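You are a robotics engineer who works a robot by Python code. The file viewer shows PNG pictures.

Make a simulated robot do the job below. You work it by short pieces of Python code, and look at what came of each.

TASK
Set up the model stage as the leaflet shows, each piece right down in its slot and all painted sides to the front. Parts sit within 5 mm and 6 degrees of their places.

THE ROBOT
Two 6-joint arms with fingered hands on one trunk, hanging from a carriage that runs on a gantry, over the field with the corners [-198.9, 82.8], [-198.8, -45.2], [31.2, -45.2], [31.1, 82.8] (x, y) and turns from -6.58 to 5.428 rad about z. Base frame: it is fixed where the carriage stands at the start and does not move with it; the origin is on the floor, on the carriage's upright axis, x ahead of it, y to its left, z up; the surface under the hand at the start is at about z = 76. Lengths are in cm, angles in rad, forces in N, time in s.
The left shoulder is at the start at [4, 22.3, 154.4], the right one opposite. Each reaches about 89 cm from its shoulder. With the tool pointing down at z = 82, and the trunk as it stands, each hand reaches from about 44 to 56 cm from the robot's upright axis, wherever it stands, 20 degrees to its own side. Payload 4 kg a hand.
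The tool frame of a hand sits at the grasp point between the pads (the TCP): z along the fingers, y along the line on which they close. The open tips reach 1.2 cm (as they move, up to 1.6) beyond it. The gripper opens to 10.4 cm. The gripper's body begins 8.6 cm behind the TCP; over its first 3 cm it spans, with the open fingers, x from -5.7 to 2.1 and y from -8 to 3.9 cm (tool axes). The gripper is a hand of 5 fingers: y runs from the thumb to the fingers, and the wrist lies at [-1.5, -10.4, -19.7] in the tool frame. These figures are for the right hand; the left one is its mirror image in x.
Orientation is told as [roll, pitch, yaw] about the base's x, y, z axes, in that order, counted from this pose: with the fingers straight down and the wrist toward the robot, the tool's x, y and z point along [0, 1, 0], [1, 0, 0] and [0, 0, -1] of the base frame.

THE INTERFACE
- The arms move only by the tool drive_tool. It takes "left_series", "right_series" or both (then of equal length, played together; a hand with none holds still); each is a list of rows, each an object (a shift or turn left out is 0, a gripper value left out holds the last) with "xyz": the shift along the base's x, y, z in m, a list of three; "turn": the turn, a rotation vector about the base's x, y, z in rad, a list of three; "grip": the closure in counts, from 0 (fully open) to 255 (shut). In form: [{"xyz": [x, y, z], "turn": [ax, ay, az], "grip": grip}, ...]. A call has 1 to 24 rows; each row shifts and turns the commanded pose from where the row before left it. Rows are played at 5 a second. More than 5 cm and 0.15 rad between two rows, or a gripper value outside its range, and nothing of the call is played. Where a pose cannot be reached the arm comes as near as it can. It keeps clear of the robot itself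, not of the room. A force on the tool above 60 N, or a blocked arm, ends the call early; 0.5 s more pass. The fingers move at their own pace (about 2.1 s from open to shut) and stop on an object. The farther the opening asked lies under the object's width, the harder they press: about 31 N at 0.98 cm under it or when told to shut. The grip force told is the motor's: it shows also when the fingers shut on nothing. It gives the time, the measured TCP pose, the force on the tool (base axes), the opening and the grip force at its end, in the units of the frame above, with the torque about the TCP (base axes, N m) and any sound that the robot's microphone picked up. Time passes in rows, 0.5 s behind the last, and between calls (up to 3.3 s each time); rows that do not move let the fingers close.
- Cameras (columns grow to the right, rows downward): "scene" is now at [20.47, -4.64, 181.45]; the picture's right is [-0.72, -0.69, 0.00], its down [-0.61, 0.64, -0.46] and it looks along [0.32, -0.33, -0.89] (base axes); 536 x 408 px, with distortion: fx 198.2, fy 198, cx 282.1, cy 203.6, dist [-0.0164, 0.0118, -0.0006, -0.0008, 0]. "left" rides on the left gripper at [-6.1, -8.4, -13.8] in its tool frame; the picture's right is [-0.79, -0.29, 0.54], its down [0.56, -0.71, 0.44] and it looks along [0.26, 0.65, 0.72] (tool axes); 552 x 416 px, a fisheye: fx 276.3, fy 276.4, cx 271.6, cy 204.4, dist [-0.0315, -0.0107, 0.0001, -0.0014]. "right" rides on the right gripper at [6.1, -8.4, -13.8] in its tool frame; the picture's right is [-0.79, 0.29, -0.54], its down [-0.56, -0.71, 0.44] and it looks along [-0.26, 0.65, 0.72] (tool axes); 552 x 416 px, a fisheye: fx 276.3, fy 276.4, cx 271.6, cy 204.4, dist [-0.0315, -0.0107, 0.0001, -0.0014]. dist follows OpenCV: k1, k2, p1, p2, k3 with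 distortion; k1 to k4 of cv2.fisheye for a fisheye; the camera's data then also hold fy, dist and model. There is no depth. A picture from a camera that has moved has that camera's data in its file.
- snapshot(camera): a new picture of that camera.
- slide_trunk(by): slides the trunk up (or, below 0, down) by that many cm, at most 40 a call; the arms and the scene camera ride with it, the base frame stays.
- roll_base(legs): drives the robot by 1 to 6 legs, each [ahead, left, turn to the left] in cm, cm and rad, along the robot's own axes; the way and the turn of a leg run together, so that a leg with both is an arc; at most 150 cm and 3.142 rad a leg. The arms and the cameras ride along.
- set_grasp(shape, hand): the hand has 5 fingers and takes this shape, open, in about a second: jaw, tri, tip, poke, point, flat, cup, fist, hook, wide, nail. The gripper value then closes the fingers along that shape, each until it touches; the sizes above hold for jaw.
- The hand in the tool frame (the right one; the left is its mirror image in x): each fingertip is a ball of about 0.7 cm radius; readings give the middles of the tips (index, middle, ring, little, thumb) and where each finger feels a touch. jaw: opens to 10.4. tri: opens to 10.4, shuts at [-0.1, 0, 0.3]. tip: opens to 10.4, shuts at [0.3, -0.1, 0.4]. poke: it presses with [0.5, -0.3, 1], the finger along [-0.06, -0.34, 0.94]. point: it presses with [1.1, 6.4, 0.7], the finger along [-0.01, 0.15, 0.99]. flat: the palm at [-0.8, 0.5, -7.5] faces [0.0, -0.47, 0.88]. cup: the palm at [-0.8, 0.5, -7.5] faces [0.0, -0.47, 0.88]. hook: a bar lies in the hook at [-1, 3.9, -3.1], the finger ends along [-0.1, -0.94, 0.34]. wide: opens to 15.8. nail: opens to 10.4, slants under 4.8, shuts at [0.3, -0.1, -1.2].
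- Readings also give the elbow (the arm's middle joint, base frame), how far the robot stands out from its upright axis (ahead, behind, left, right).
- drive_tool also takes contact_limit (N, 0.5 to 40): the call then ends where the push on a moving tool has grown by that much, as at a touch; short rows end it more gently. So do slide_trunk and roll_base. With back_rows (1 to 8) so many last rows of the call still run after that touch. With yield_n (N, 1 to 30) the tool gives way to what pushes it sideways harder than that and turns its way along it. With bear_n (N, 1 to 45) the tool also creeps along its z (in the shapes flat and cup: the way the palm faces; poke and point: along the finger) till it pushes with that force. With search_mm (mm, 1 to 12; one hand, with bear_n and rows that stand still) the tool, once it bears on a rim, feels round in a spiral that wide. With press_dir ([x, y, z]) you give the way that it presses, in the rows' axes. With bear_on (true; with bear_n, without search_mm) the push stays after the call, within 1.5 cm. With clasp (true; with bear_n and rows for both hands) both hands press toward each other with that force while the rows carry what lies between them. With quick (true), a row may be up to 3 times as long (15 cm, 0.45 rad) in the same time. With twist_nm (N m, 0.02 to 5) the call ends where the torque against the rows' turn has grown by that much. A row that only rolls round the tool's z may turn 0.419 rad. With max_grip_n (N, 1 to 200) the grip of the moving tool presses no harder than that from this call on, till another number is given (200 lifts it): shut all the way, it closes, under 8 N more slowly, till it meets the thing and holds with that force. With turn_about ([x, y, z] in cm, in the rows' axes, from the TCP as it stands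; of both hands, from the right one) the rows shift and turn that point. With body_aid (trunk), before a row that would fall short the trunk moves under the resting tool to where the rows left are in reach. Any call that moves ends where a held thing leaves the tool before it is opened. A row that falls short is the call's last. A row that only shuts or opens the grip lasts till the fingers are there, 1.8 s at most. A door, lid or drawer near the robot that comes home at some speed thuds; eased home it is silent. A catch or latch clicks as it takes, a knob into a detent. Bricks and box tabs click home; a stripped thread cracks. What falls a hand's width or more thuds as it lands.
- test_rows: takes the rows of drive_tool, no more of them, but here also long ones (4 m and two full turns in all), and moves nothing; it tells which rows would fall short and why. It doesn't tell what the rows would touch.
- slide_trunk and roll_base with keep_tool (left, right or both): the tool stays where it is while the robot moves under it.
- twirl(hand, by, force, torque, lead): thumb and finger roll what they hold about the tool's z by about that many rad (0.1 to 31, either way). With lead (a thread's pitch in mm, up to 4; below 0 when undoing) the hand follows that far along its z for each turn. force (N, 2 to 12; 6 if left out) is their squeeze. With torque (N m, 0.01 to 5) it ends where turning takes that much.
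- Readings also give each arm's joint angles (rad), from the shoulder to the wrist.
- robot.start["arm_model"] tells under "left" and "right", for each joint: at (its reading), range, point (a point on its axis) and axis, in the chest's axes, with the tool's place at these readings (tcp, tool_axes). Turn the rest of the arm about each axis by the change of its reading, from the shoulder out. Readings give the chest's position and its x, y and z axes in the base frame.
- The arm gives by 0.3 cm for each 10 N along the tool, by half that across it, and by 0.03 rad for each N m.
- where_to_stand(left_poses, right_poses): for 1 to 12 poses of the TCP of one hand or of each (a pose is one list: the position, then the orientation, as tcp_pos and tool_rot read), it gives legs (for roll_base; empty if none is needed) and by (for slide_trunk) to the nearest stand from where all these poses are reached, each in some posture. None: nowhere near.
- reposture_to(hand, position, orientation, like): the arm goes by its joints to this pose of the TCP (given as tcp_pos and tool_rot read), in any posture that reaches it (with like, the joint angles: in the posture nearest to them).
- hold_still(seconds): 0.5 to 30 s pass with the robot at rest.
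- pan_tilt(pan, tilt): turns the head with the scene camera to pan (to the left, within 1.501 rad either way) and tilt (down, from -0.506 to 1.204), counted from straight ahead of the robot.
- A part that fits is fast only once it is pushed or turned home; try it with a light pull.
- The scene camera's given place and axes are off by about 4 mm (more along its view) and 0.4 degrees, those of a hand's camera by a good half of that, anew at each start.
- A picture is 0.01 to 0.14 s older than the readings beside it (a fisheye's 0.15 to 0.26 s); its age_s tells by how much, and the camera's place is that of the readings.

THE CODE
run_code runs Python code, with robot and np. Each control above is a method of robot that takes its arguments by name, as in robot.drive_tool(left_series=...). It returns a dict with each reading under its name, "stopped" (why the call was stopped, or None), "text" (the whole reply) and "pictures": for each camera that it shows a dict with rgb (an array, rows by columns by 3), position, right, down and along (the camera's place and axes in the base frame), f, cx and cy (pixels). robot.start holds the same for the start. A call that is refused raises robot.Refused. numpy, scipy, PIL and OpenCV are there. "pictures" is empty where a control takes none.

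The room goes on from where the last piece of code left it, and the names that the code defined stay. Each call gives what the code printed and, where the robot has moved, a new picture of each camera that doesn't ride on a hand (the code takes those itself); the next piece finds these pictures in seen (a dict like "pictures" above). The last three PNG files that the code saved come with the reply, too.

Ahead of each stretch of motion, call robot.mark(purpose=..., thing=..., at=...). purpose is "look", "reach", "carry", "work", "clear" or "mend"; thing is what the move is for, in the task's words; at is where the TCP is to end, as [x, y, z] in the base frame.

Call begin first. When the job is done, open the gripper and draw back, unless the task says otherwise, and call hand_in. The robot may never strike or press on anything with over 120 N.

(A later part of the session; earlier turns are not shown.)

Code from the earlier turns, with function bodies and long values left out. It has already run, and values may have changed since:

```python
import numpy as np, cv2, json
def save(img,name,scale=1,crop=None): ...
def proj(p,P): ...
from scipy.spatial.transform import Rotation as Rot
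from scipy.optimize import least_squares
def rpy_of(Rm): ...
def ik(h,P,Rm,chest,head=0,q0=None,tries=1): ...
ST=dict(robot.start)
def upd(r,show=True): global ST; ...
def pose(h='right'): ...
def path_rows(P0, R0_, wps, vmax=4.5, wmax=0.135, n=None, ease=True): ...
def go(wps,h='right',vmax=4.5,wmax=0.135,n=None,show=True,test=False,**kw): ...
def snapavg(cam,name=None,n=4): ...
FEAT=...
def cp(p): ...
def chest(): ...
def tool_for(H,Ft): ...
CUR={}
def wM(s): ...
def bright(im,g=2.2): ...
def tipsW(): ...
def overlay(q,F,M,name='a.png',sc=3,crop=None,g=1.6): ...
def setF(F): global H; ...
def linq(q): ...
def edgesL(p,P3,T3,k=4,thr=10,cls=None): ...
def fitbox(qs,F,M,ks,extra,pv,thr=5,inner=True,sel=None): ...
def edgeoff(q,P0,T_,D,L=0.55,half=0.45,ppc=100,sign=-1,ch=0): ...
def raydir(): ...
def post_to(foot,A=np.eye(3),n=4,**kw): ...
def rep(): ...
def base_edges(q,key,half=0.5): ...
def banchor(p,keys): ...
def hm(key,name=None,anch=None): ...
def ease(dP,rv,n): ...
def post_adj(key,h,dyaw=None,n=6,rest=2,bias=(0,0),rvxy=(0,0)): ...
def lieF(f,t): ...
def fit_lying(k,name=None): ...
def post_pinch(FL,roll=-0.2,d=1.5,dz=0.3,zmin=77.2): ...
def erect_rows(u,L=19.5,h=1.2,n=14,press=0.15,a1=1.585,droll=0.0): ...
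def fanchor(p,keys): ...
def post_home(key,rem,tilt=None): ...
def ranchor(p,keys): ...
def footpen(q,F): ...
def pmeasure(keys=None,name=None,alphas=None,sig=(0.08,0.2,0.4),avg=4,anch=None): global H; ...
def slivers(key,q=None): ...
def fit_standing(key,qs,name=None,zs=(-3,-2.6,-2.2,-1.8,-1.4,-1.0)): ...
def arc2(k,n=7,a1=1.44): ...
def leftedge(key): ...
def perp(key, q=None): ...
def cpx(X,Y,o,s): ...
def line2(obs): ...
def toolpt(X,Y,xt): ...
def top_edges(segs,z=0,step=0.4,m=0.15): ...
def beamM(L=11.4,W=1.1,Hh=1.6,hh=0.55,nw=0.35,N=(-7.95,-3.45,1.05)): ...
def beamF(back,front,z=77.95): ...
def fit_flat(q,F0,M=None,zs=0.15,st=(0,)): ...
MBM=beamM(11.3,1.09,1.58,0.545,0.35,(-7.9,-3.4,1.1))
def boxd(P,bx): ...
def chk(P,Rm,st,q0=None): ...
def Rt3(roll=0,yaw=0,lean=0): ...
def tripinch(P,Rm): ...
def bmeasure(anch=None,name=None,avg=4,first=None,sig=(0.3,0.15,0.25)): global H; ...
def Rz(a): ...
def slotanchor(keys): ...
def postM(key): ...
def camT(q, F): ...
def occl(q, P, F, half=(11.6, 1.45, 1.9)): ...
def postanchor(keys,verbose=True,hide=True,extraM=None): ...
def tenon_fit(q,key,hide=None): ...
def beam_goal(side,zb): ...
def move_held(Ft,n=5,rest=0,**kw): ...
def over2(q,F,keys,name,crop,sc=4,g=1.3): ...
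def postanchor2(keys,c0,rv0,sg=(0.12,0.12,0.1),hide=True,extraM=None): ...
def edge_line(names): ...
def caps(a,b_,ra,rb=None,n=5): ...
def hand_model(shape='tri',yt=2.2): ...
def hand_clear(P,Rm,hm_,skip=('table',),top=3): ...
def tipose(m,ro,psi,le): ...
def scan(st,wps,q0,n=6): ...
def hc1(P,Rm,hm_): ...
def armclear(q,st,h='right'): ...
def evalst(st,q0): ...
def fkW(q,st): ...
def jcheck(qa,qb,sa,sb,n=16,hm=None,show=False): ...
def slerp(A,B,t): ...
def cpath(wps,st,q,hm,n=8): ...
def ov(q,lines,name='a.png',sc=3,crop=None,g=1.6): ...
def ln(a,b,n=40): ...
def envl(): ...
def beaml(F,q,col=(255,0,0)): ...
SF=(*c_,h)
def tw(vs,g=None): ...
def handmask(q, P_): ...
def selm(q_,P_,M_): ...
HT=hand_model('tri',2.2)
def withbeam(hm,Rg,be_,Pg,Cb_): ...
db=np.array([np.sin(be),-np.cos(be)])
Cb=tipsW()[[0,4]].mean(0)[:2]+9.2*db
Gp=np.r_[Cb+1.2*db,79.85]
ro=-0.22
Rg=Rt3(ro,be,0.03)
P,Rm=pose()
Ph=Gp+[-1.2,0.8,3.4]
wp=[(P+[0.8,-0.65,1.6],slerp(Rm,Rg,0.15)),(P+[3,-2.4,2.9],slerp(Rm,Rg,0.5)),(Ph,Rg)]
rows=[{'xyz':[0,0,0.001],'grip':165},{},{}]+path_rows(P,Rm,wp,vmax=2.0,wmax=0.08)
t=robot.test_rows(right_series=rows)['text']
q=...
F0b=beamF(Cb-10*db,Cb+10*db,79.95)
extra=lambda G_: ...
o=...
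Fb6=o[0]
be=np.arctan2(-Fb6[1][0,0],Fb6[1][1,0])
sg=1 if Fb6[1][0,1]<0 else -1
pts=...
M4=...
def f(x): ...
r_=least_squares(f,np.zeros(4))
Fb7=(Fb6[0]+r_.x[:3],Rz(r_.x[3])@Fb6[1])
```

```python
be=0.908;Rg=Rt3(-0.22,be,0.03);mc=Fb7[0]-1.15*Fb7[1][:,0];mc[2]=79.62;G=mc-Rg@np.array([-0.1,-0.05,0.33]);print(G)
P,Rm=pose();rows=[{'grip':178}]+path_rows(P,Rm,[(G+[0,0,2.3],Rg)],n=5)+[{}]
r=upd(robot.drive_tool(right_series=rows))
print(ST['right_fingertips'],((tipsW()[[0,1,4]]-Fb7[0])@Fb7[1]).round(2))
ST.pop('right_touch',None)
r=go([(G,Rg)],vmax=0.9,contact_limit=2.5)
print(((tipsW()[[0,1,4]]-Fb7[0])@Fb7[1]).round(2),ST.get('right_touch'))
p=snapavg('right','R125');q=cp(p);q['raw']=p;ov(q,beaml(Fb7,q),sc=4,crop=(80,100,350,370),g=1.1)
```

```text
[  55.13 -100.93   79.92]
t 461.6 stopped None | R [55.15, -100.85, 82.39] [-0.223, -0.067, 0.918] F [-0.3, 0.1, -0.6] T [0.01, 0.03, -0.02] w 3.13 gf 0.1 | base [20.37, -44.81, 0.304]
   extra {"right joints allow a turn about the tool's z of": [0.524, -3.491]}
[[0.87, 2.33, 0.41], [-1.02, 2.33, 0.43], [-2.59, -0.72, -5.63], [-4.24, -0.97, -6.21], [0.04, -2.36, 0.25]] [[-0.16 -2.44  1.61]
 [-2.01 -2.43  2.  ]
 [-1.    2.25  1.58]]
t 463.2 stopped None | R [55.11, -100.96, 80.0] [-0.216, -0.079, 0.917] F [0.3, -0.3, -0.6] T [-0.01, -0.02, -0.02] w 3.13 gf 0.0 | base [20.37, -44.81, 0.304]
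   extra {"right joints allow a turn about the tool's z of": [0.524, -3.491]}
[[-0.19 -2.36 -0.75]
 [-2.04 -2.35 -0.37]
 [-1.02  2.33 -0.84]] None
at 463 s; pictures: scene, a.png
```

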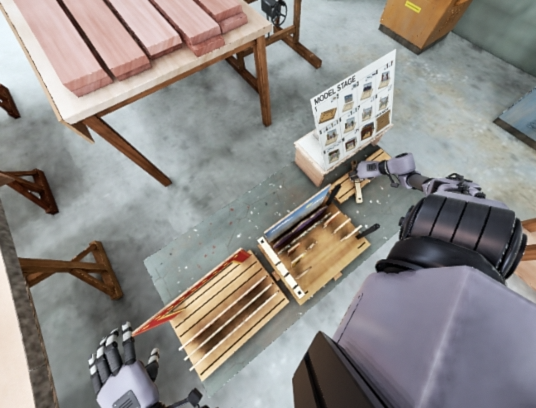

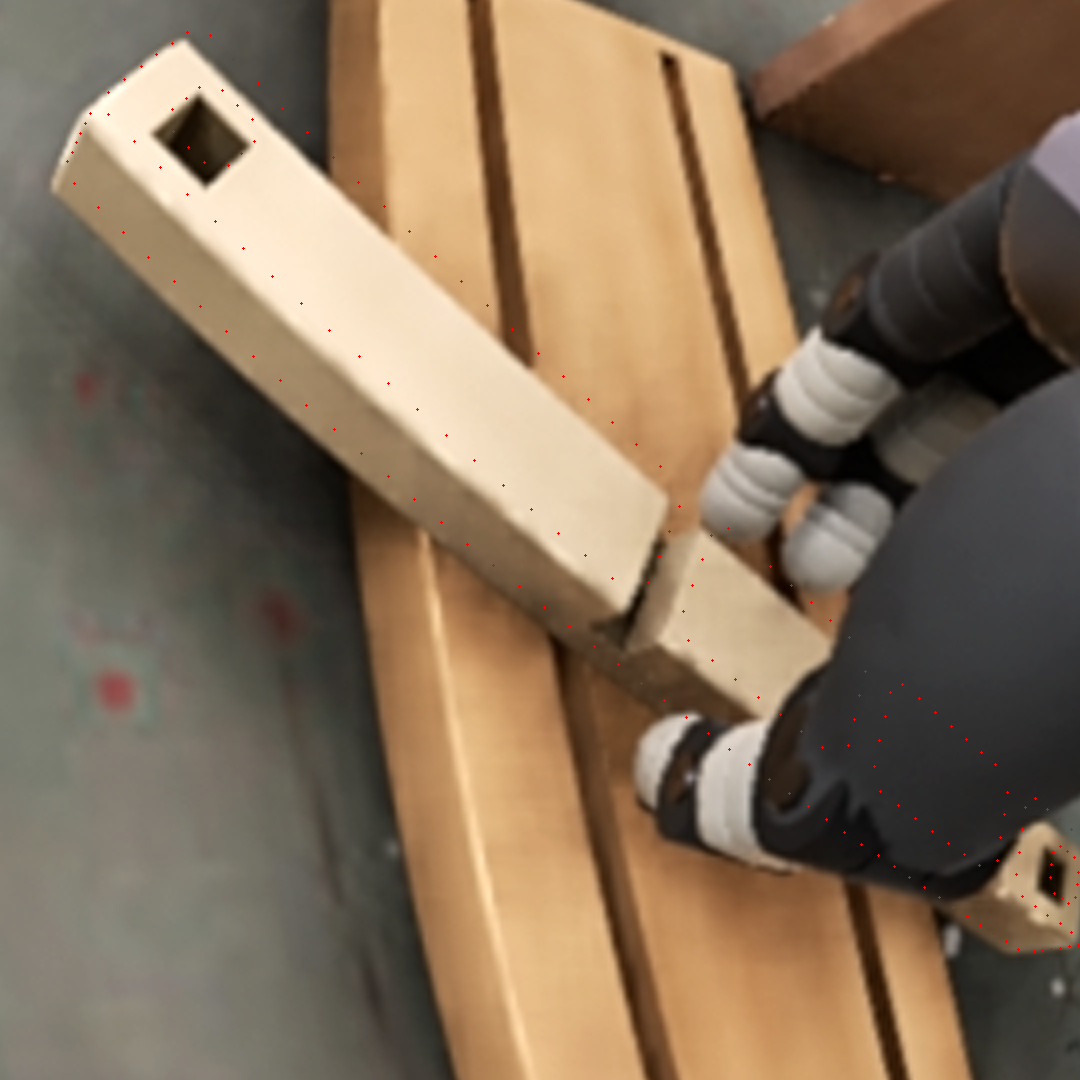

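```python
HP=hand_model('tri',2.35)
extra=lambda G_:np.r_[(G_[0][2]-80.05)/0.3,G_[1][2,0]/0.008,G_[1][2,1]/0.01,(G_[0]-Fb7[0])[:2]/0.5]
o=max((fitbox([q],(Fb7[0]+[dx,dy,dz],Fb7[1]),MBM,(6,3,2,2),extra,np.zeros(3),thr=5,sel=lambda q_,P_,M_:~handmask(q_,P_)) for dx in(-.2,0) for dy in(-.2,0) for dz in(0,-.3)),key=lambda o:o[1])
Fb8=o[0];print(o[1:4],Fb8[0],((tipsW()[[0,1,4]]-Fb8[0])@Fb8[1]).round(2))
ov(q,beaml(Fb8,q)+[(tipsW()[[0,1,4]],(0,255,0))],sc=4,crop=(80,100,370,370),g=1.1)
```

```text
(np.float64(61.27161435157287), np.float64(0.2255847015783701), 98) [  54.22 -100.43   80.12] [[-0.25 -2.5  -0.51]
 [-2.1  -2.48 -0.13]
 [-1.07  2.2  -0.58]]
at 463 s; pictures: a.png
```

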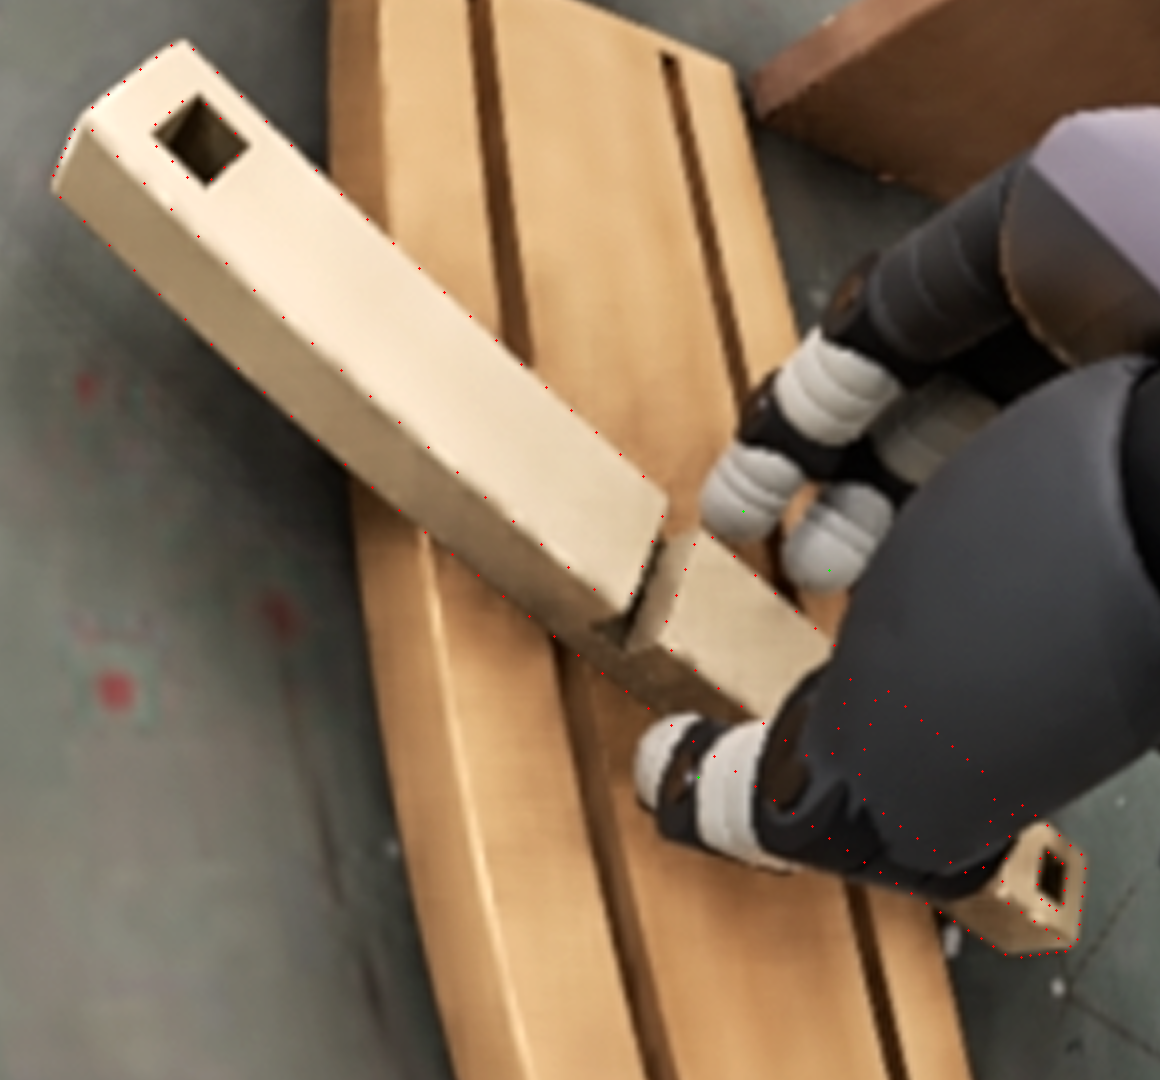

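```python
P,Rm=pose();r=go([(P+0.13*Fb8[1][:,1]+[0,0,-0.45],Rm)],n=2,contact_limit=2)
print(((tipsW()[[0,1,4]]-Fb8[0])@Fb8[1]).round(2))
r=upd(robot.drive_tool(right_series=[{'grip':255},{},{},{}],max_grip_n=10));print(((tipsW()[[0,1,4]]-Fb8[0])@Fb8[1]).round(2))
P,Rm=pose();H=(Rm.T@(Fb8[0]-P),Rm.T@Fb8[1]);PB=np.array([-1.15,0,-0.8])
F=bmeasure(name='R126');overlay(CUR['q'],F,MBM,sc=4,crop=(80,100,370,370),g=1.1)
```

```text
t 464.3 stopped stopped in row 2 (right hand): the force on the tool changed by as much as was asked; the commanded pose now lies on the row's line, as far along as the tool got | R [55.05, -101.1, 79.65] [-0.216, -0.077, 0.917] F [0.0, 0.1, 0.5] T [-0.02, 0.0, 0.01] w 3.17 gf 0.0 | base [20.37, -44.81, 0.304]
   extra {'right_touch': [None, None, None, None, [0.4, -2.78, 1.14]], "right joints allow a turn about the tool's z of": [0.698, -3.491], 'stopped in row 2 (right hand)': "the force on the tool changed by as much as was asked; the commanded pose now lies on the row's line, as far along as the tool got"}
[[-0.28 -2.35 -0.87]
 [-2.14 -2.34 -0.49]
 [-1.1   2.34 -0.92]]
t 466.2 stopped None | R [55.03, -101.08, 79.65] [-0.216, -0.079, 0.917] F [-0.2, 0.3, -0.7] T [0.0, 0.0, 0.0] w 1.62 gf 9.9 | base [20.37, -44.81, 0.304]
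   extra {'left_mean force': [0.14, 0.18, 0.23], 'right_mean force': [-0.05, 0.2, 0.03], 'right_touch': [[0.72, 0.9, 0.41], [-0.95, 0.93, 0.29], None, None, [0.08, -1.27, 0.37]], "right joints allow a turn about the tool's z of": [0.698, -3.491]}
[[-0.44 -1.37 -0.95]
 [-2.11 -1.3  -0.5 ]
 [-1.07  1.78 -0.9 ]]
beam n 146 score 78 med 0.3 holes(bottom) [[46.31, -94.45, 78.63], [62.04, -106.81, 78.71]] roll 0.003 pinch [-1.08  0.04 -0.96]
at 466 s; pictures: scene, a.png
```

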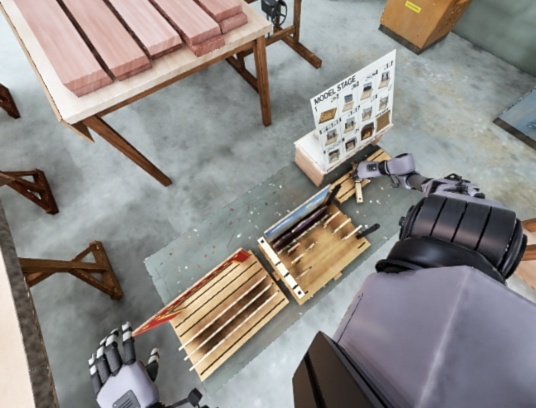

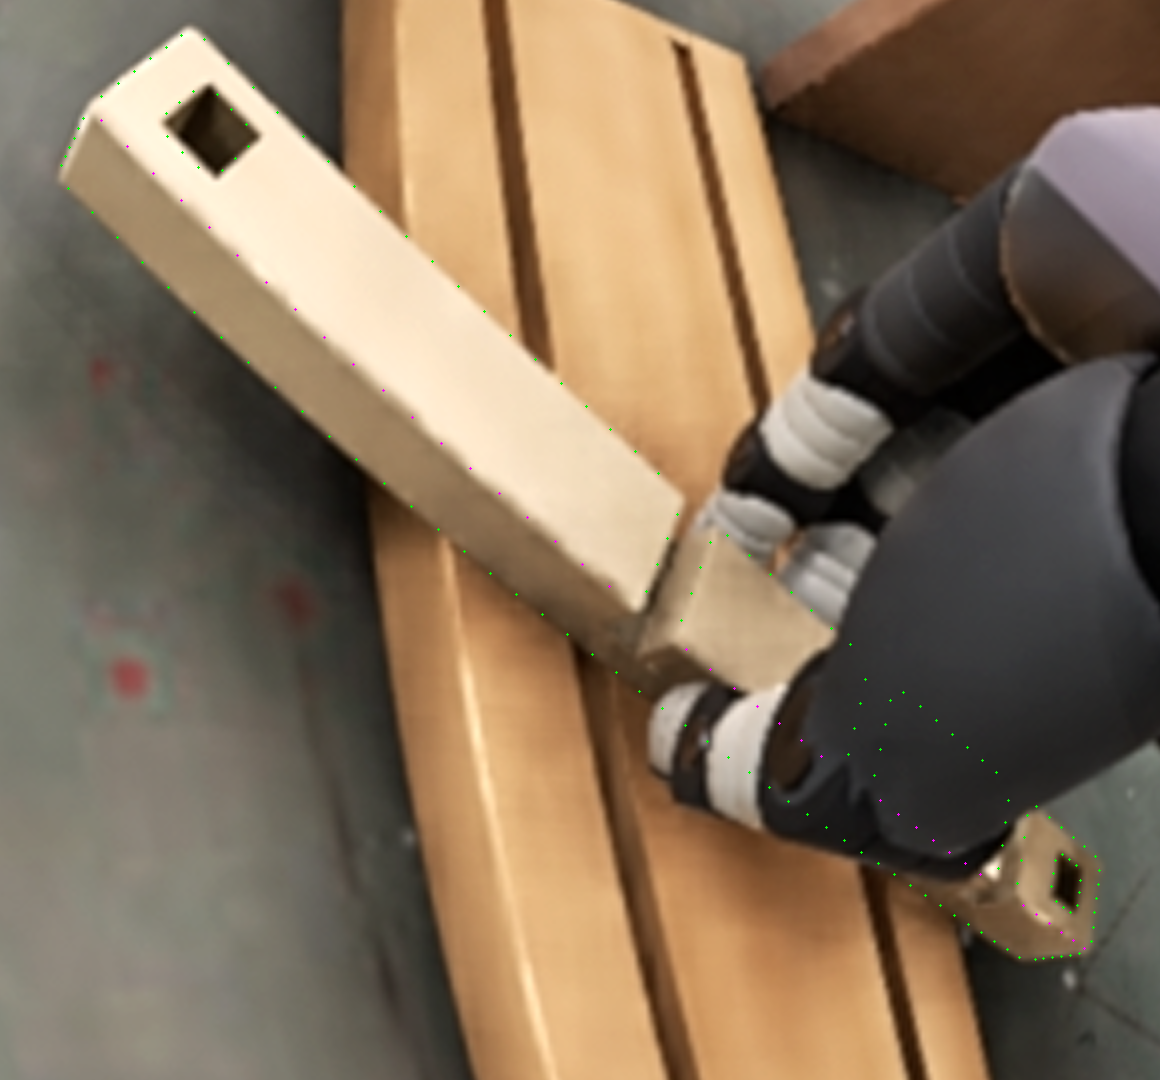

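```python
def withH(hm):
    W=H[0]+H[1]@np.array([0,0,-0.8])+H[1][:,0]*np.linspace(-10.4,10.4,15)[:,None]
    return np.vstack([hm[0],np.c_[W,np.full(15,1.4)]]),np.r_[hm[1],['beam']*15]
HB=withH(HT);P,Rm=pose();qc=np.array(ST['right_joint angles'])
PL=P+[-2.5,0,4];qL,e,m=ik('right',PL,Rm,SF[:3],SF[3],q0=qc);print(qL.round(2),e,m)
SP=(-6,-44.7,141,-0.15)
Ppl,Rpl=tool_for(H,beam_goal('R',98.57));print(Ppl,rpy_of(Rpl),chk(Ppl,Rpl,SP,q0=[.39,.04,0,1.44,-.69,-1.74,1.38]),chk(Ppl+[0,0,4.5],Rpl,SP,q0=[.39,.04,0,1.44,-.69,-1.74,1.38]))
Sm=(0,-44.7,141,0.3)
print('roll',jcheck(qL,qL,SF,Sm,hm=HB,n=16),jcheck(qL,qL,Sm,SP,hm=HB,n=10))
for PB_,yw in(([28,-100,106],-1.1),([25,-98,106],-1.2),([24,-95,106],-1.35)):
    RB=Rz(yw+np.pi/2)@Rpl;qB,e,m=ik('right',PB_,RB,SP[:3],SP[3],q0=[.39,.04,0,1.44,-.69,-1.74,1.38]);print(PB_,qB.round(2),round(e,2),round(m,2),jcheck(qL,qB,SP,SP,hm=HB,n=20),cpath([(PB_,RB),(Ppl+[0,0,5.5],Rpl)],SP,qB,HB)[1])
robot.mark(purpose='carry',thing='second beam',at=Ppl.tolist())
r=go([(P+[-0.3,0,1.6],Rm),(PL,Rm)],vmax=1.8)
```

```text
[-0.85  0.93  0.    1.   -0.21  0.78  0.51] 3.04738681647715e-14 0.30611745152560654
[ 42.89 -80.98  99.55] [-0.21 -0.08 -1.56] (0.94, (13.8, 'wrist', 'sky'), array([ 0.53, -0.21,  0.  ,  1.14, -0.94, -1.77,  1.32])) (0.78, (17.8, 'wrist', 'sky'), array([ 0.57, -0.22,  0.  ,  1.23, -0.97, -1.85,  1.22]))
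roll ((14.1, 'wrist', 'leaf1'), (3.7, 'beam', 'rack')) ((18.5, 'wrist', 'table'), (5.7, 'beam', 'table'))
[28, -100, 106] [ 0.06  0.47  0.    1.98 -0.24 -1.76  0.84] 0.0 0.25 ((14.2, 'wrist', 'FR'), (5.7, 'beam', 'table')) (np.float64(0.0), np.float64(0.14), np.float64(1.78), (16.2, 'fore1', 'FR'), (3.5, 'beam', 'BR'))
[25, -98, 106] [ 0.01  0.43  0.    2.06 -0.31 -1.85  0.9 ] 0.0 0.16 ((13.7, 'wrist', 'FR'), (5.7, 'beam', 'table')) (np.float64(0.0), np.float64(0.14), np.float64(1.84), (16.6, 'fore1', 'FR'), (3.5, 'beam', 'BR'))
[24, -95, 106] [ 0.05  0.28  0.    2.05 -0.51 -1.94  0.9 ] 0.0 0.06 ((11.4, 'wrist', 'FR'), (4.5, 'beam', 'table')) (np.float64(0.0), np.float64(0.08), np.float64(1.86), (17.0, 'fore1', 'FR'), (3.5, 'beam', 'BR'))
t 467.6 stopped None | R [52.62, -100.92, 83.58] [-0.216, -0.079, 0.917] F [-0.7, 0.2, -1.7] T [0.0, 0.0, 0.04] w 1.62 gf 10.2 | base [20.37, -44.81, 0.304]
   extra {'right_touch': [[0.75, 0.88, 0.34], [-0.96, 0.89, 0.29], None, None, [-0.06, -1.32, 0.21]], "right joints allow a turn about the tool's z of": [0.349, -3.665]}
at 468 s; pictures: scene
```

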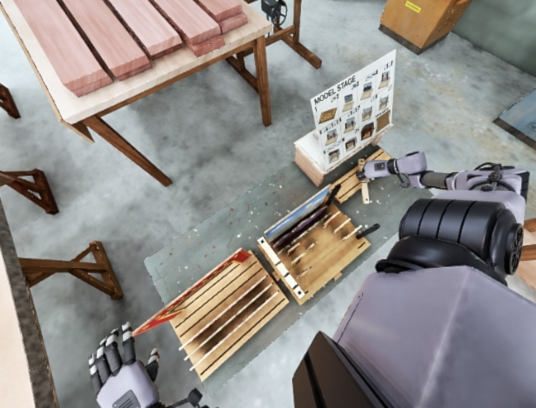

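```python
c_,h=chest();dd=Rz(-h)@np.array([0-c_[0],-44.5-c_[1],0]);l1=[float(dd[0]),float(dd[1]),0.0]
def arcleg(d,h0,h1):
    dl=(Rz(-h0)@np.r_[d,0])[:2];t=h1-h0
    if abs(t)>1e-4: dl=np.linalg.solve(np.array([[np.sin(t),-(1-np.cos(t))],[1-np.cos(t),np.sin(t)]])/t,dl)
    return [float(dl[0]),float(dl[1]),float(t)]
l2=arcleg([-6,-0.1],h,-0.15)
r=upd(robot.roll_base(legs=[l1,l2]));c_,h=chest();SP=(*c_,h);print(SP)
F=bmeasure(name='R127');overlay(CUR['q'],F,MBM,sc=2,g=1.1)
HB=withH(HT);qc=np.array(ST['right_joint angles'])
Ppl,Rpl=tool_for(H,beam_goal('R',98.57));PB_=np.array([27,-100,106.5]);RB=Rz(-1.12+np.pi/2)@Rpl
qB,e,m=ik('right',PB_,RB,SP[:3],SP[3],q0=[.39,.04,0,1.44,-.69,-1.74,1.38]);print(qc,qB.round(2),e,m,jcheck(qc,qB,SP,SP,hm=HB,n=12,show=True))
```

```text
t 470.8 stopped None | R [-1.74, -109.32, 83.67] [-0.216, -0.078, 0.465] F [0.8, 0.5, -0.5] T [-0.03, 0.02, 0.01] w 1.62 gf 10.3 | base [-5.99, -44.29, -0.154]
   extra {'right_touch': [[0.7, 0.92, 0.38], [-1.0, 0.92, 0.29], None, None, [-0.04, -1.34, 0.27]]}
(np.float64(-5.85), np.float64(-44.51), np.float64(140.94), np.float64(-0.15188144873078444))
beam n 148 score 79 med 0.26 holes(bottom) [[-6.59, -99.64, 82.32], [2.02, -117.67, 83.03]] roll -0.008 pinch [-0.99  0.   -0.98]
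0.0 [  -1.5 -109.4   83.6] ((38.1, 'wrist', 'table'), (21.5, 'beam', 'table'))
0.09 [   3.5 -109.9   82.6] ((33.8, 'wrist', 'table'), (17.4, 'fing', 'table'))
0.18 [   8.3 -110.4   82.5] ((29.9, 'wrist', 'table'), (13.1, 'fing', 'table'))
0.27 [  12.8 -110.6   83.2] ((26.8, 'wrist', 'table'), (10.1, 'fing', 'table'))
0.36 [  16.8 -110.5   84.8] ((24.7, 'wrist', 'table'), (7.0, 'beam', 'table'))
0.45 [  20.3 -110.1   87. ] ((23.4, 'wrist', 'FR'), (6.7, 'beam', 'table'))
0.55 [  23.1 -109.4   89.7] ((19.6, 'wrist', 'FR'), (9.5, 'beam', 'table'))
0.64 [  25.2 -108.3   92.7] ((16.8, 'wrist', 'FR'), (12.9, 'beam', 'table'))
0.73 [  26.7 -106.8   96. ] ((15.5, 'wrist', 'FR'), (11.4, 'cam', 'FR'))
0.82 [  27.4 -104.9   99.5] ((15.8, 'wrist', 'FR'), (11.8, 'cam', 'FR'))
0.91 [  27.5 -102.6  103. ] ((17.6, 'wrist', 'FR'), (13.6, 'beam', 'FR'))
1.0 [  27.  -100.   106.5] ((20.4, 'wrist', 'FR'), (13.4, 'beam', 'FR'))
[-0.84  0.93  0.    1.   -0.22  0.78  0.51] [ 0.01  0.54  0.    2.04 -0.15 -1.78  0.92] 1.7288940845362727e-12 0.22771916601554487 ((15.5, 'wrist', 'FR'), (6.7, 'beam', 'table'))
at 471 s; pictures: scene, a.png
```

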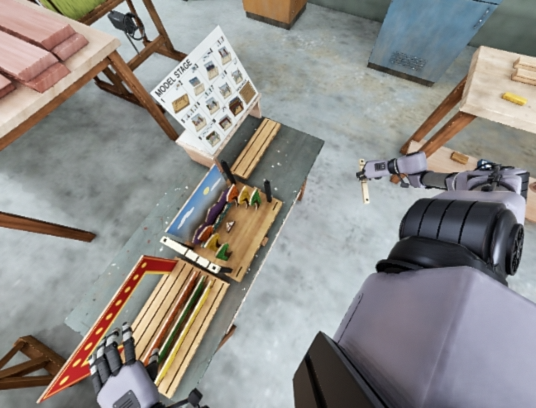

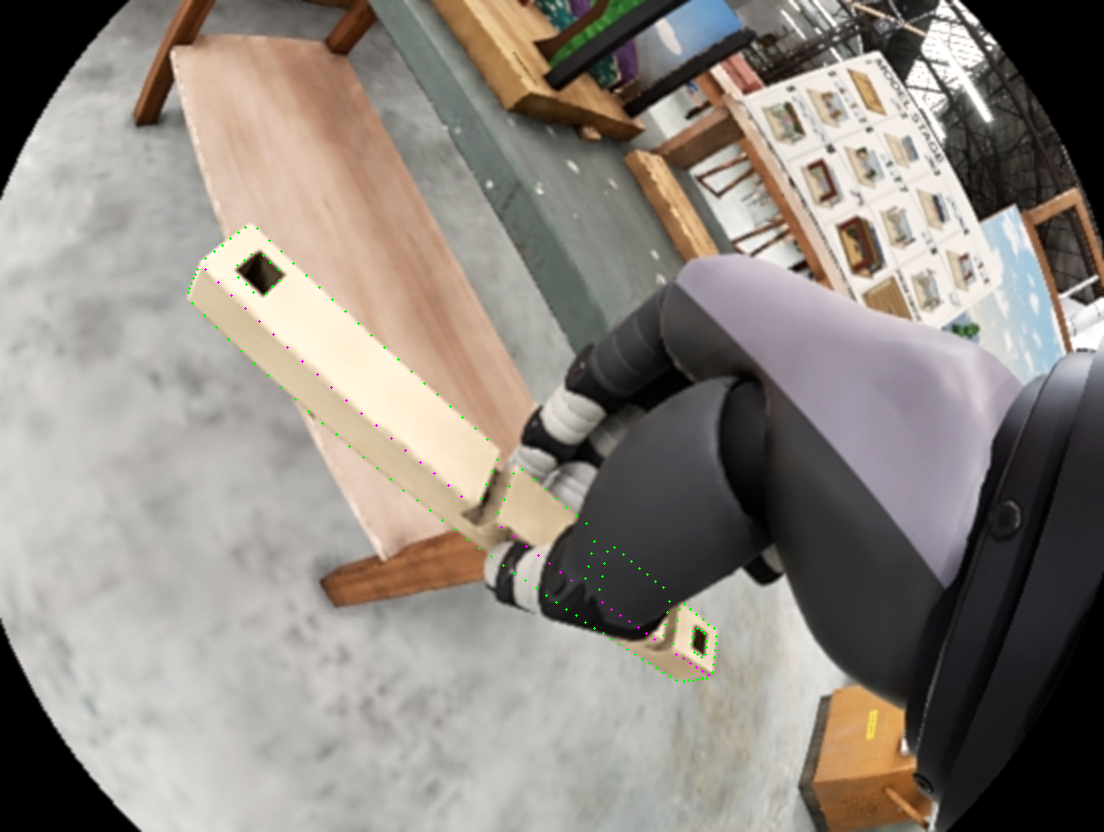

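```python
r=upd(robot.reposture_to(hand='right',position=[float(v) for v in PB_],orientation=[float(v) for v in rpy_of(RB)],like=[float(v) for v in qB]))
print(ST['right_joint angles'])
F=bmeasure(name='R128');overlay(CUR['q'],F,MBM,sc=2,g=1.1)
HB=withH(HT);qc=np.array(ST['right_joint angles']);P,Rm=pose()
Ph,Rh=tool_for(H,beam_goal('R',103.0));print(Ph,rpy_of(Rh))
wp=[((P+Ph)/2+[0,0,1.0],slerp(Rm,Rh,0.55)),(Ph,Rh)]
print(cpath([(P,Rm)]+wp,SP,qc,HB))
```

```text
Traceback (most recent call last):
  File "code263", line 1, in <module>
    r=upd(robot.reposture_to(hand='right',position=[float(v) for v in PB_],orientation=[float(v) for v in rpy_of(RB)],like=[float(v) for v in qB]))
          ~~~~~~~~~~~~~~~~~~^^^^^^^^^^^^^^^^^^^^^^^^^^^^^^^^^^^^^^^^^^^^^^^^^^^^^^^^^^^^^^^^^^^^^^^^^^^^^^^^^^^^^^^^^^^^^^^^^^^^^^^^^^^^^^^^^^^^^^
Refused: it found no way there; nothing moved
at 471 s; pictures: scene
```

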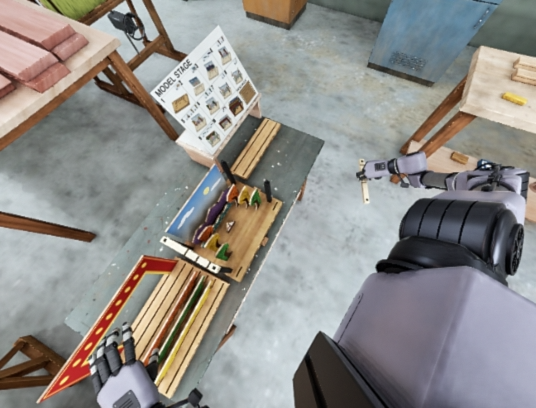

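```python
for t in np.linspace(0,1,11):
    q_=qc*(1-t)+qB*t;P_,R_=fkW(q_,SP);print(round(t,1),P_.round(1),rpy_of(R_).round(2),'tilt',round(float(np.arccos(-R_[2,2])),2),q_.round(2))
P,Rm=pose()
print(robot.test_rows(right_series=[{'xyz':((PB_-P)/100).tolist(),'turn':Rot.from_matrix(RB@Rm.T).as_rotvec().tolist()}])['text'])
def jrows(qa_,qb_,st,n):
    P,Rm=pose();P0,R0=fkW(qa_,st);dP=P-P0;dR=R0.T@Rm;rows=[];Pp,Rp_=P,Rm
    for t in np.linspace(0,1,n+1)[1:]:
        P_,R_=fkW(np.array(qa_)*(1-t)+np.array(qb_)*t,st);P_=P_+dP;R_=R_@dR
        rows.append({'xyz':((P_-Pp)/100).tolist(),'turn':Rot.from_matrix(R_@Rp_.T).as_rotvec().tolist()});Pp,Rp_=P_,R_
    return rows
rows=jrows(qc,qB,SP,20);print(max(np.linalg.norm(r_['turn']) for r_ in rows));print(robot.test_rows(right_series=rows)['text'])
```

```text
0.0 [  -1.5 -109.4   83.6] [-0.22 -0.08  0.46] tilt 0.23 [-0.84  0.93  0.    1.   -0.22  0.78  0.51]
0.1 [   4.  -110.    82.5] [-0.29 -0.07  0.33] tilt 0.3 [-0.76  0.89  0.    1.1  -0.21  0.52  0.55]
0.2 [   9.2 -110.4   82.6] [-0.34 -0.08  0.18] tilt 0.35 [-0.67  0.85  0.    1.21 -0.2   0.27  0.59]
0.3 [  14.  -110.6   83.6] [-0.38 -0.1   0.02] tilt 0.39 [-0.59  0.81  0.    1.31 -0.2   0.01  0.63]
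0.4 [  18.3 -110.4   85.6] [-0.4  -0.12 -0.14] tilt 0.41 [-0.5   0.77  0.    1.41 -0.19 -0.24  0.67]
0.5 [  21.7 -109.8   88.3] [-0.39 -0.15 -0.31] tilt 0.42 [-0.42  0.73  0.    1.52 -0.18 -0.5   0.71]
0.6 [  24.4 -108.8   91.5] [-0.37 -0.17 -0.48] tilt 0.4 [-0.33  0.69  0.    1.62 -0.18 -0.76  0.75]
0.7 [  26.3 -107.3   95. ] [-0.33 -0.17 -0.65] tilt 0.37 [-0.24  0.66  0.    1.73 -0.17 -1.01  0.79]
0.8 [  27.3 -105.3   98.8] [-0.28 -0.16 -0.81] tilt 0.32 [-0.16  0.62  0.    1.83 -0.17 -1.27  0.84]
0.9 [  27.6 -102.8  102.7] [-0.23 -0.12 -0.96] tilt 0.26 [-0.07  0.58  0.    1.94 -0.16 -1.52  0.88]
1.0 [  27.  -100.   106.5] [-0.18 -0.07 -1.11] tilt 0.19 [ 0.01  0.54  0.    2.04 -0.15 -1.78  0.92]
right hand would fall short: row 1 (row 1: joint 1 at its end (1 is at the shoulder); short by 33.0 cm and 1.379 rad; another posture of the arm reaches the last pose; with body_aid the robot looks for a place from which the rows are in reach)
right fingertips at the last pose, as now bent (base frame): [[28.3, -101.0, 106.0], [26.9, -101.8, 106.4], [25.4, -99.8, 113.3], [23.9, -100.2, 114.1], [26.3, -98.5, 106.0]]
0.08393426693794478
every row is in reach
right fingertips at the last pose, as now bent (base frame): [[28.1, -100.9, 106.1], [26.7, -101.7, 106.4], [25.2, -99.8, 113.4], [23.7, -100.1, 114.1], [26.1, -98.4, 106.1]]
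at 471 s; pictures: scene
```

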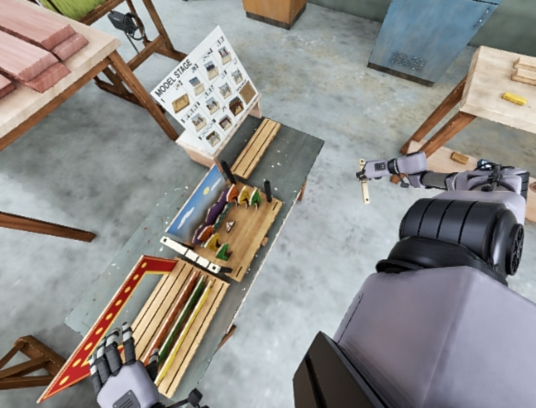

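```python
def jrows(qa_,qb_,st,ts):
    P,Rm=pose();P0,R0=fkW(qa_,st);dP=P-P0;dR=R0.T@Rm;rows=[];Pp,Rp_=P,Rm
    for t in ts:
        P_,R_=fkW(np.array(qa_)*(1-t)+np.array(qb_)*t,st);P_=P_+dP;R_=R_@dR
        rows.append({'xyz':((P_-Pp)/100).tolist(),'turn':Rot.from_matrix(R_@Rp_.T).as_rotvec().tolist()});Pp,Rp_=P_,R_
    return rows
w=np.ones(18);w[0]=.5;w[-1]=.5;rows=jrows(qc,qB,SP,np.cumsum(w)/w.sum())
t=robot.test_rows(right_series=rows)['text'];print(t[:200])
if t.startswith('every'):
    r=upd(robot.drive_tool(right_series=rows));print(ST['right_joint angles'])
    F=bmeasure(name='R128');overlay(CUR['q'],F,MBM,sc=2,g=1.1)
    HB=withH(HT);qc=np.array(ST['right_joint angles']);P,Rm=pose()
    Ph,Rh=tool_for(H,beam_goal('R',103.0));print(Ph,rpy_of(Rh))
    wp=[((P+Ph)/2+[0,0,1.0],slerp(Rm,Rh,0.55)),(Ph,Rh)]
    print(cpath([(P,Rm)]+wp,SP,qc,HB))
```

```text
every row is in reach
right fingertips at the last pose, as now bent (base frame): [[28.1, -100.9, 106.1], [26.6, -101.7, 106.4], [25.2, -99.8, 113.4], [23.7, -100.1, 114.1], [26.1, -98.4, 106.1]]
t 474.8 stopped None | R [26.86, -100.02, 106.5] [-0.174, -0.072, -1.104] F [0.2, 0.1, -0.1] T [0.01, 0.01, 0.01] w 1.6 gf 10.3 | base [-6.01, -44.29, -0.154]
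   extra {'right_touch': [[0.7, 0.91, 0.42], [-1.12, 0.87, 0.38], None, None, [0.06, -1.3, 0.33]], "right joints allow a turn about the tool's z of": [0.524, -0.524]}
[0.009, 0.541, 0.0, 2.042, -0.15, -1.773, 0.922]
beam n 141 score 82 med 0.22 holes(bottom) [[36.45, -94.88, 105.66], [18.45, -103.59, 105.41]] roll -0.003 pinch [-0.98 -0.24 -0.97]
[ 42.98 -81.26 103.97] [-0.19 -0.07 -1.56]
(array([ 0.55, -0.21,  0.  ,  1.26, -0.95, -1.84,  1.21]), (np.float64(0.0), np.float64(0.17), np.float64(1.8), (16.3, 'fore1', 'FR'), (2.4, 'beam', 'BR')))
at 475 s; pictures: scene, a.png
```

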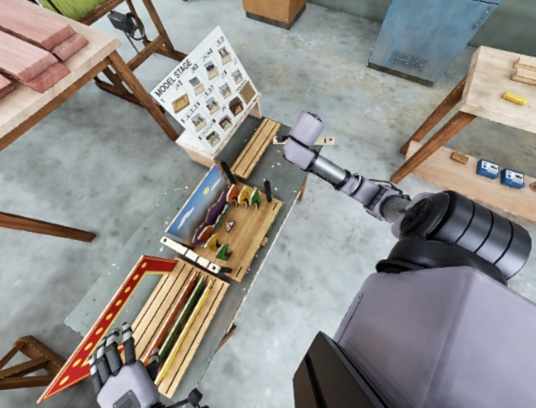

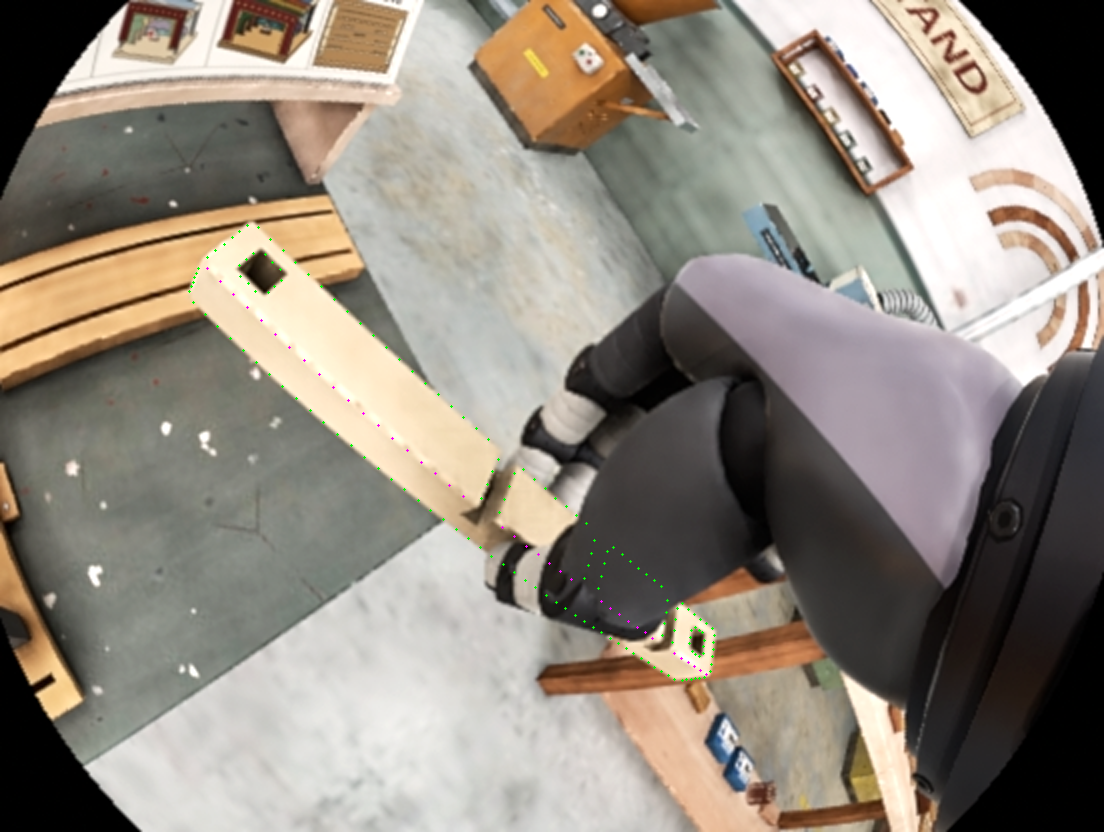

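```python
rows=path_rows(P,Rm,wp,vmax=3.5);t=robot.test_rows(right_series=rows)['text'];print(t[:100])
if t.startswith('every'):
    r=upd(robot.drive_tool(right_series=rows));print(ST['right_joint angles'])
    F=bmeasure(postanchor(['hBR','hFR']),name='R129');over2(CUR['q'],F,['hBR','hFR'],'a.png',(40,60,420,416),sc=3)
```

```text
every row is in reach
right fingertips at the last pose, as now bent (base frame): [[43.7, -82.6, 10
t 477.1 stopped None | R [42.87, -81.31, 104.06] [-0.192, -0.073, -1.556] F [-0.3, 0.0, -0.2] T [-0.03, -0.02, 0.01] w 1.6 gf 10.0 | base [-6.01, -44.29, -0.154]
   extra {'right_touch': [[0.77, 0.91, 0.38], [-1.06, 0.83, 0.4], None, None, [-0.05, -1.33, 0.25]], "right joints allow a turn about the tool's z of": [0.349, -2.618]}
[0.557, -0.216, 0.0, 1.253, -0.953, -1.84, 1.21]
posts n 239 score 134 med 0.26 cam shift [-0.17 -0.29  0.04] mrad [-6.1 -4.4  6.2]
beam n 146 score 77 med 0.26 holes(bottom) [[53.36, -81.05, 102.89], [33.36, -80.95, 103.19]] roll 0.005 pinch [-0.9  -0.26 -0.91]
at 477 s; pictures: scene, a.png
```

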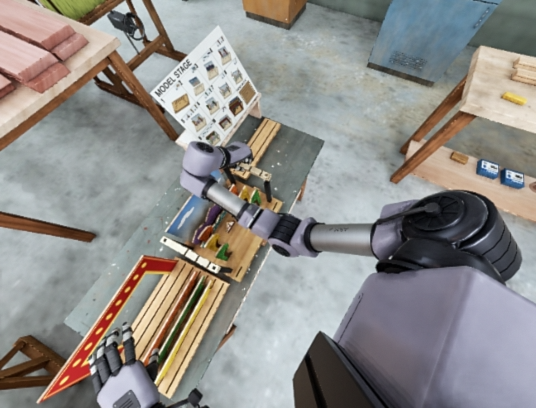

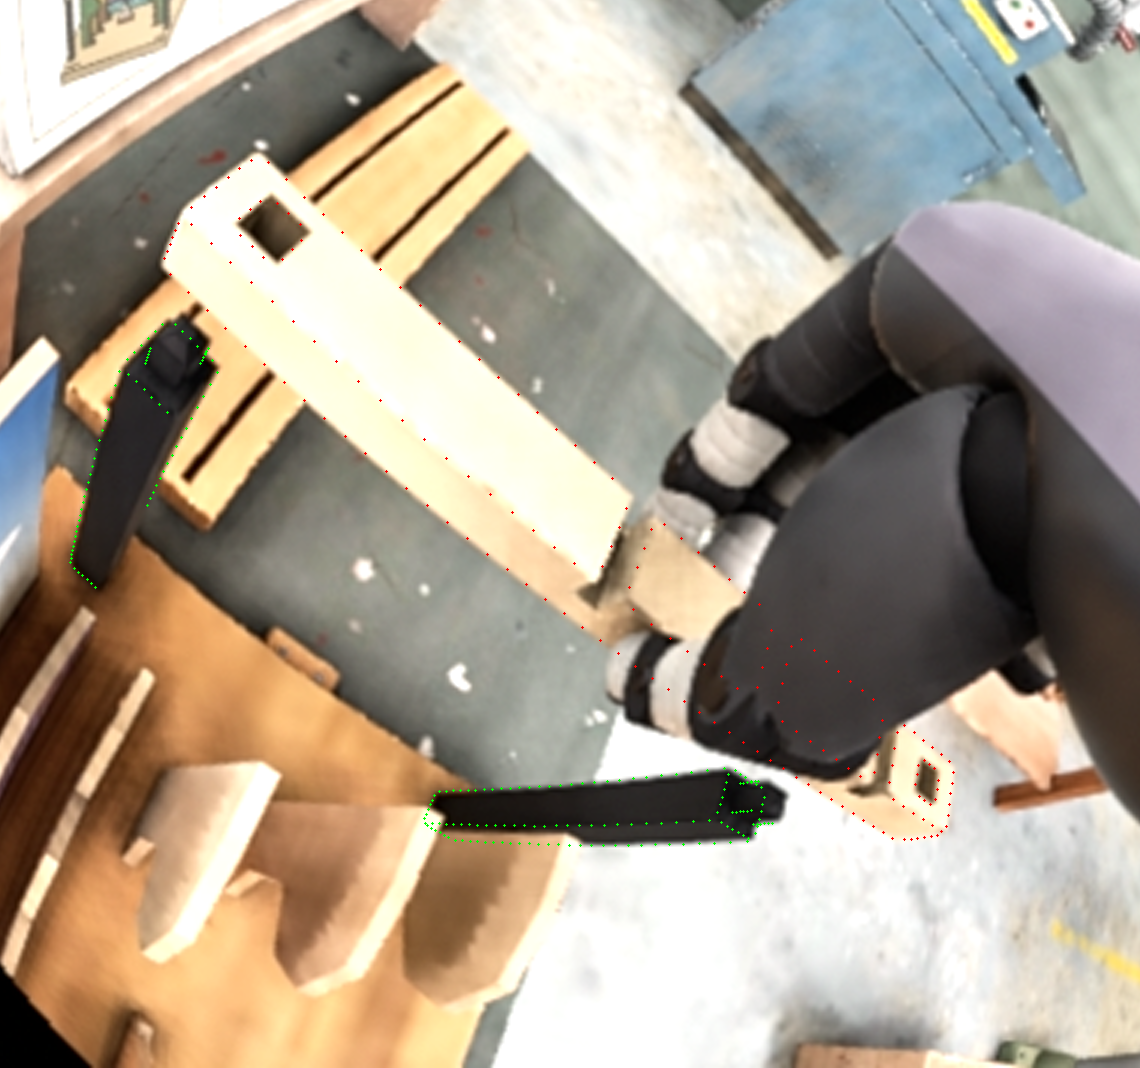

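```python
q=CUR['q']
over2(q,F,['hBR','hFR'],'a.png',(255,295,370,360),sc=9,g=1.0)
im=np.clip((q['rgb'][305:350,265:315].astype(float)/255)**0.5*400,0,255).astype(np.uint8);im2=np.clip((q['rgb'][155:205,70:120].astype(float)/255)**0.5*400,0,255).astype(np.uint8)
save(np.hstack([im,im2[:45]]),'b.png',11)
for k in('hBR','hFR'): print(k,tenon_fit(q,k))
```

```text
hBR [ 53.85 -80.83  99.85]
hFR [ 33.89 -80.76  99.9 ]
at 477 s; pictures: a.png, b.png
```

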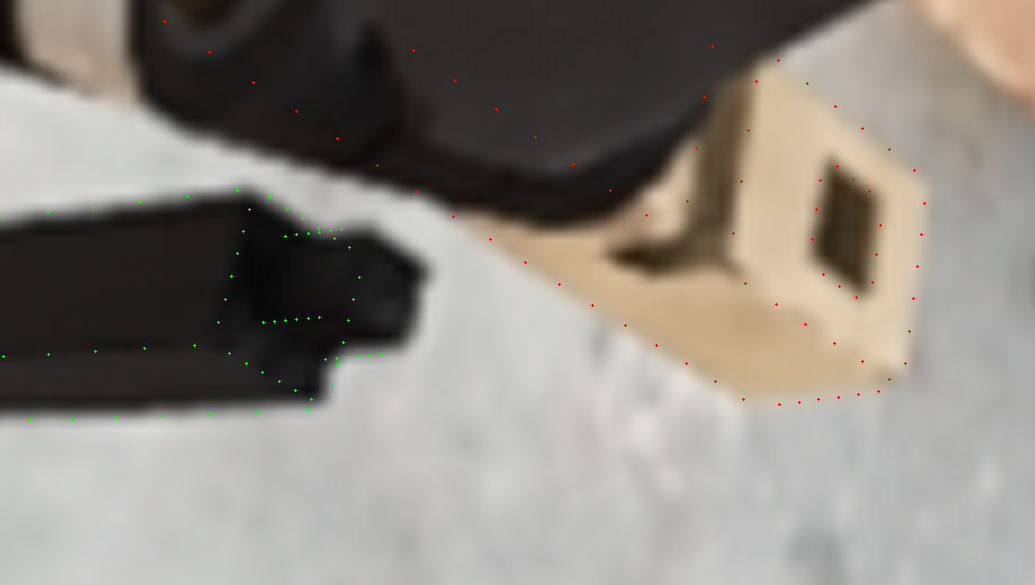

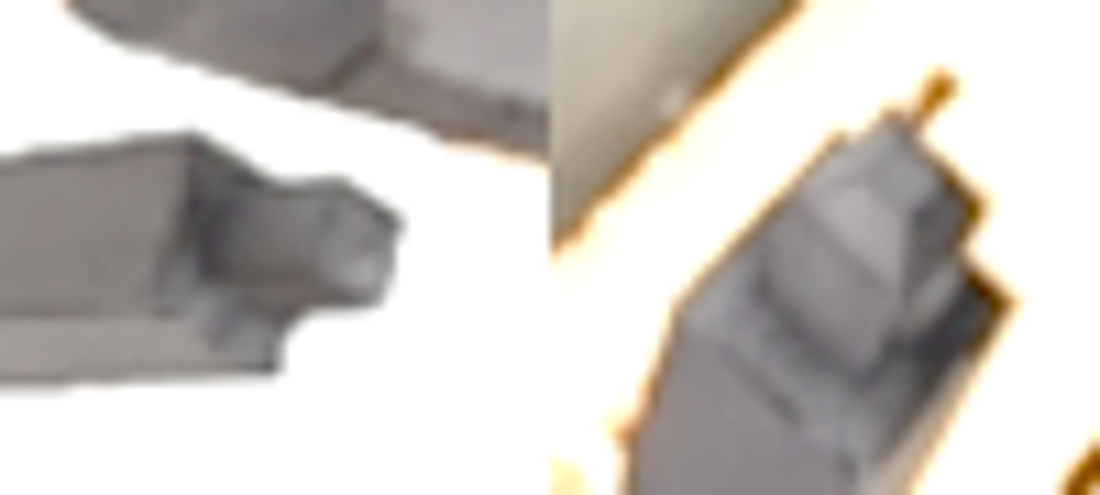

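```python
r=move_held(beam_goal('R',100.55),n=5,rest=1)
F=bmeasure(postanchor2(['hBR','hFR'],np.array([-0.17,-0.29,0.04]),[-6.1,-4.4,6.2]),name='R130');over2(CUR['q'],F,['hBR','hFR'],'a.png',(40,90,380,400),sc=3,g=1.0)
print(FEAT['hBR'][:2],FEAT['hFR'][:2])
```

```text
t 479.1 stopped None | R [43.52, -81.08, 101.55] [-0.176, -0.072, -1.557] F [0.2, -0.3, -0.8] T [0.02, 0.01, 0.01] w 1.6 gf 10.0 | base [-6.0, -44.29, -0.154]
   extra {'right_touch': [[0.66, 0.88, 0.37], [-1.03, 0.89, 0.43], None, None, [0.06, -1.27, 0.3]], "right joints allow a turn about the tool's z of": [0.524, -2.793]}
posts n 149 score 85 med 0.23 cam shift [-0.2  -0.16  0.15] mrad [-7.2 -2.2  3. ]
beam n 141 score 84 med 0.2 holes(bottom) [[53.96, -80.67, 100.76], [33.96, -80.58, 100.67]] roll 0.086 pinch [-0.8  -0.23 -0.97]
(np.float64(53.836288260679126), np.float64(-80.83993914967068)) (np.float64(33.85835395960777), np.float64(-80.78039111545426))
at 479 s; pictures: scene, a.png
```

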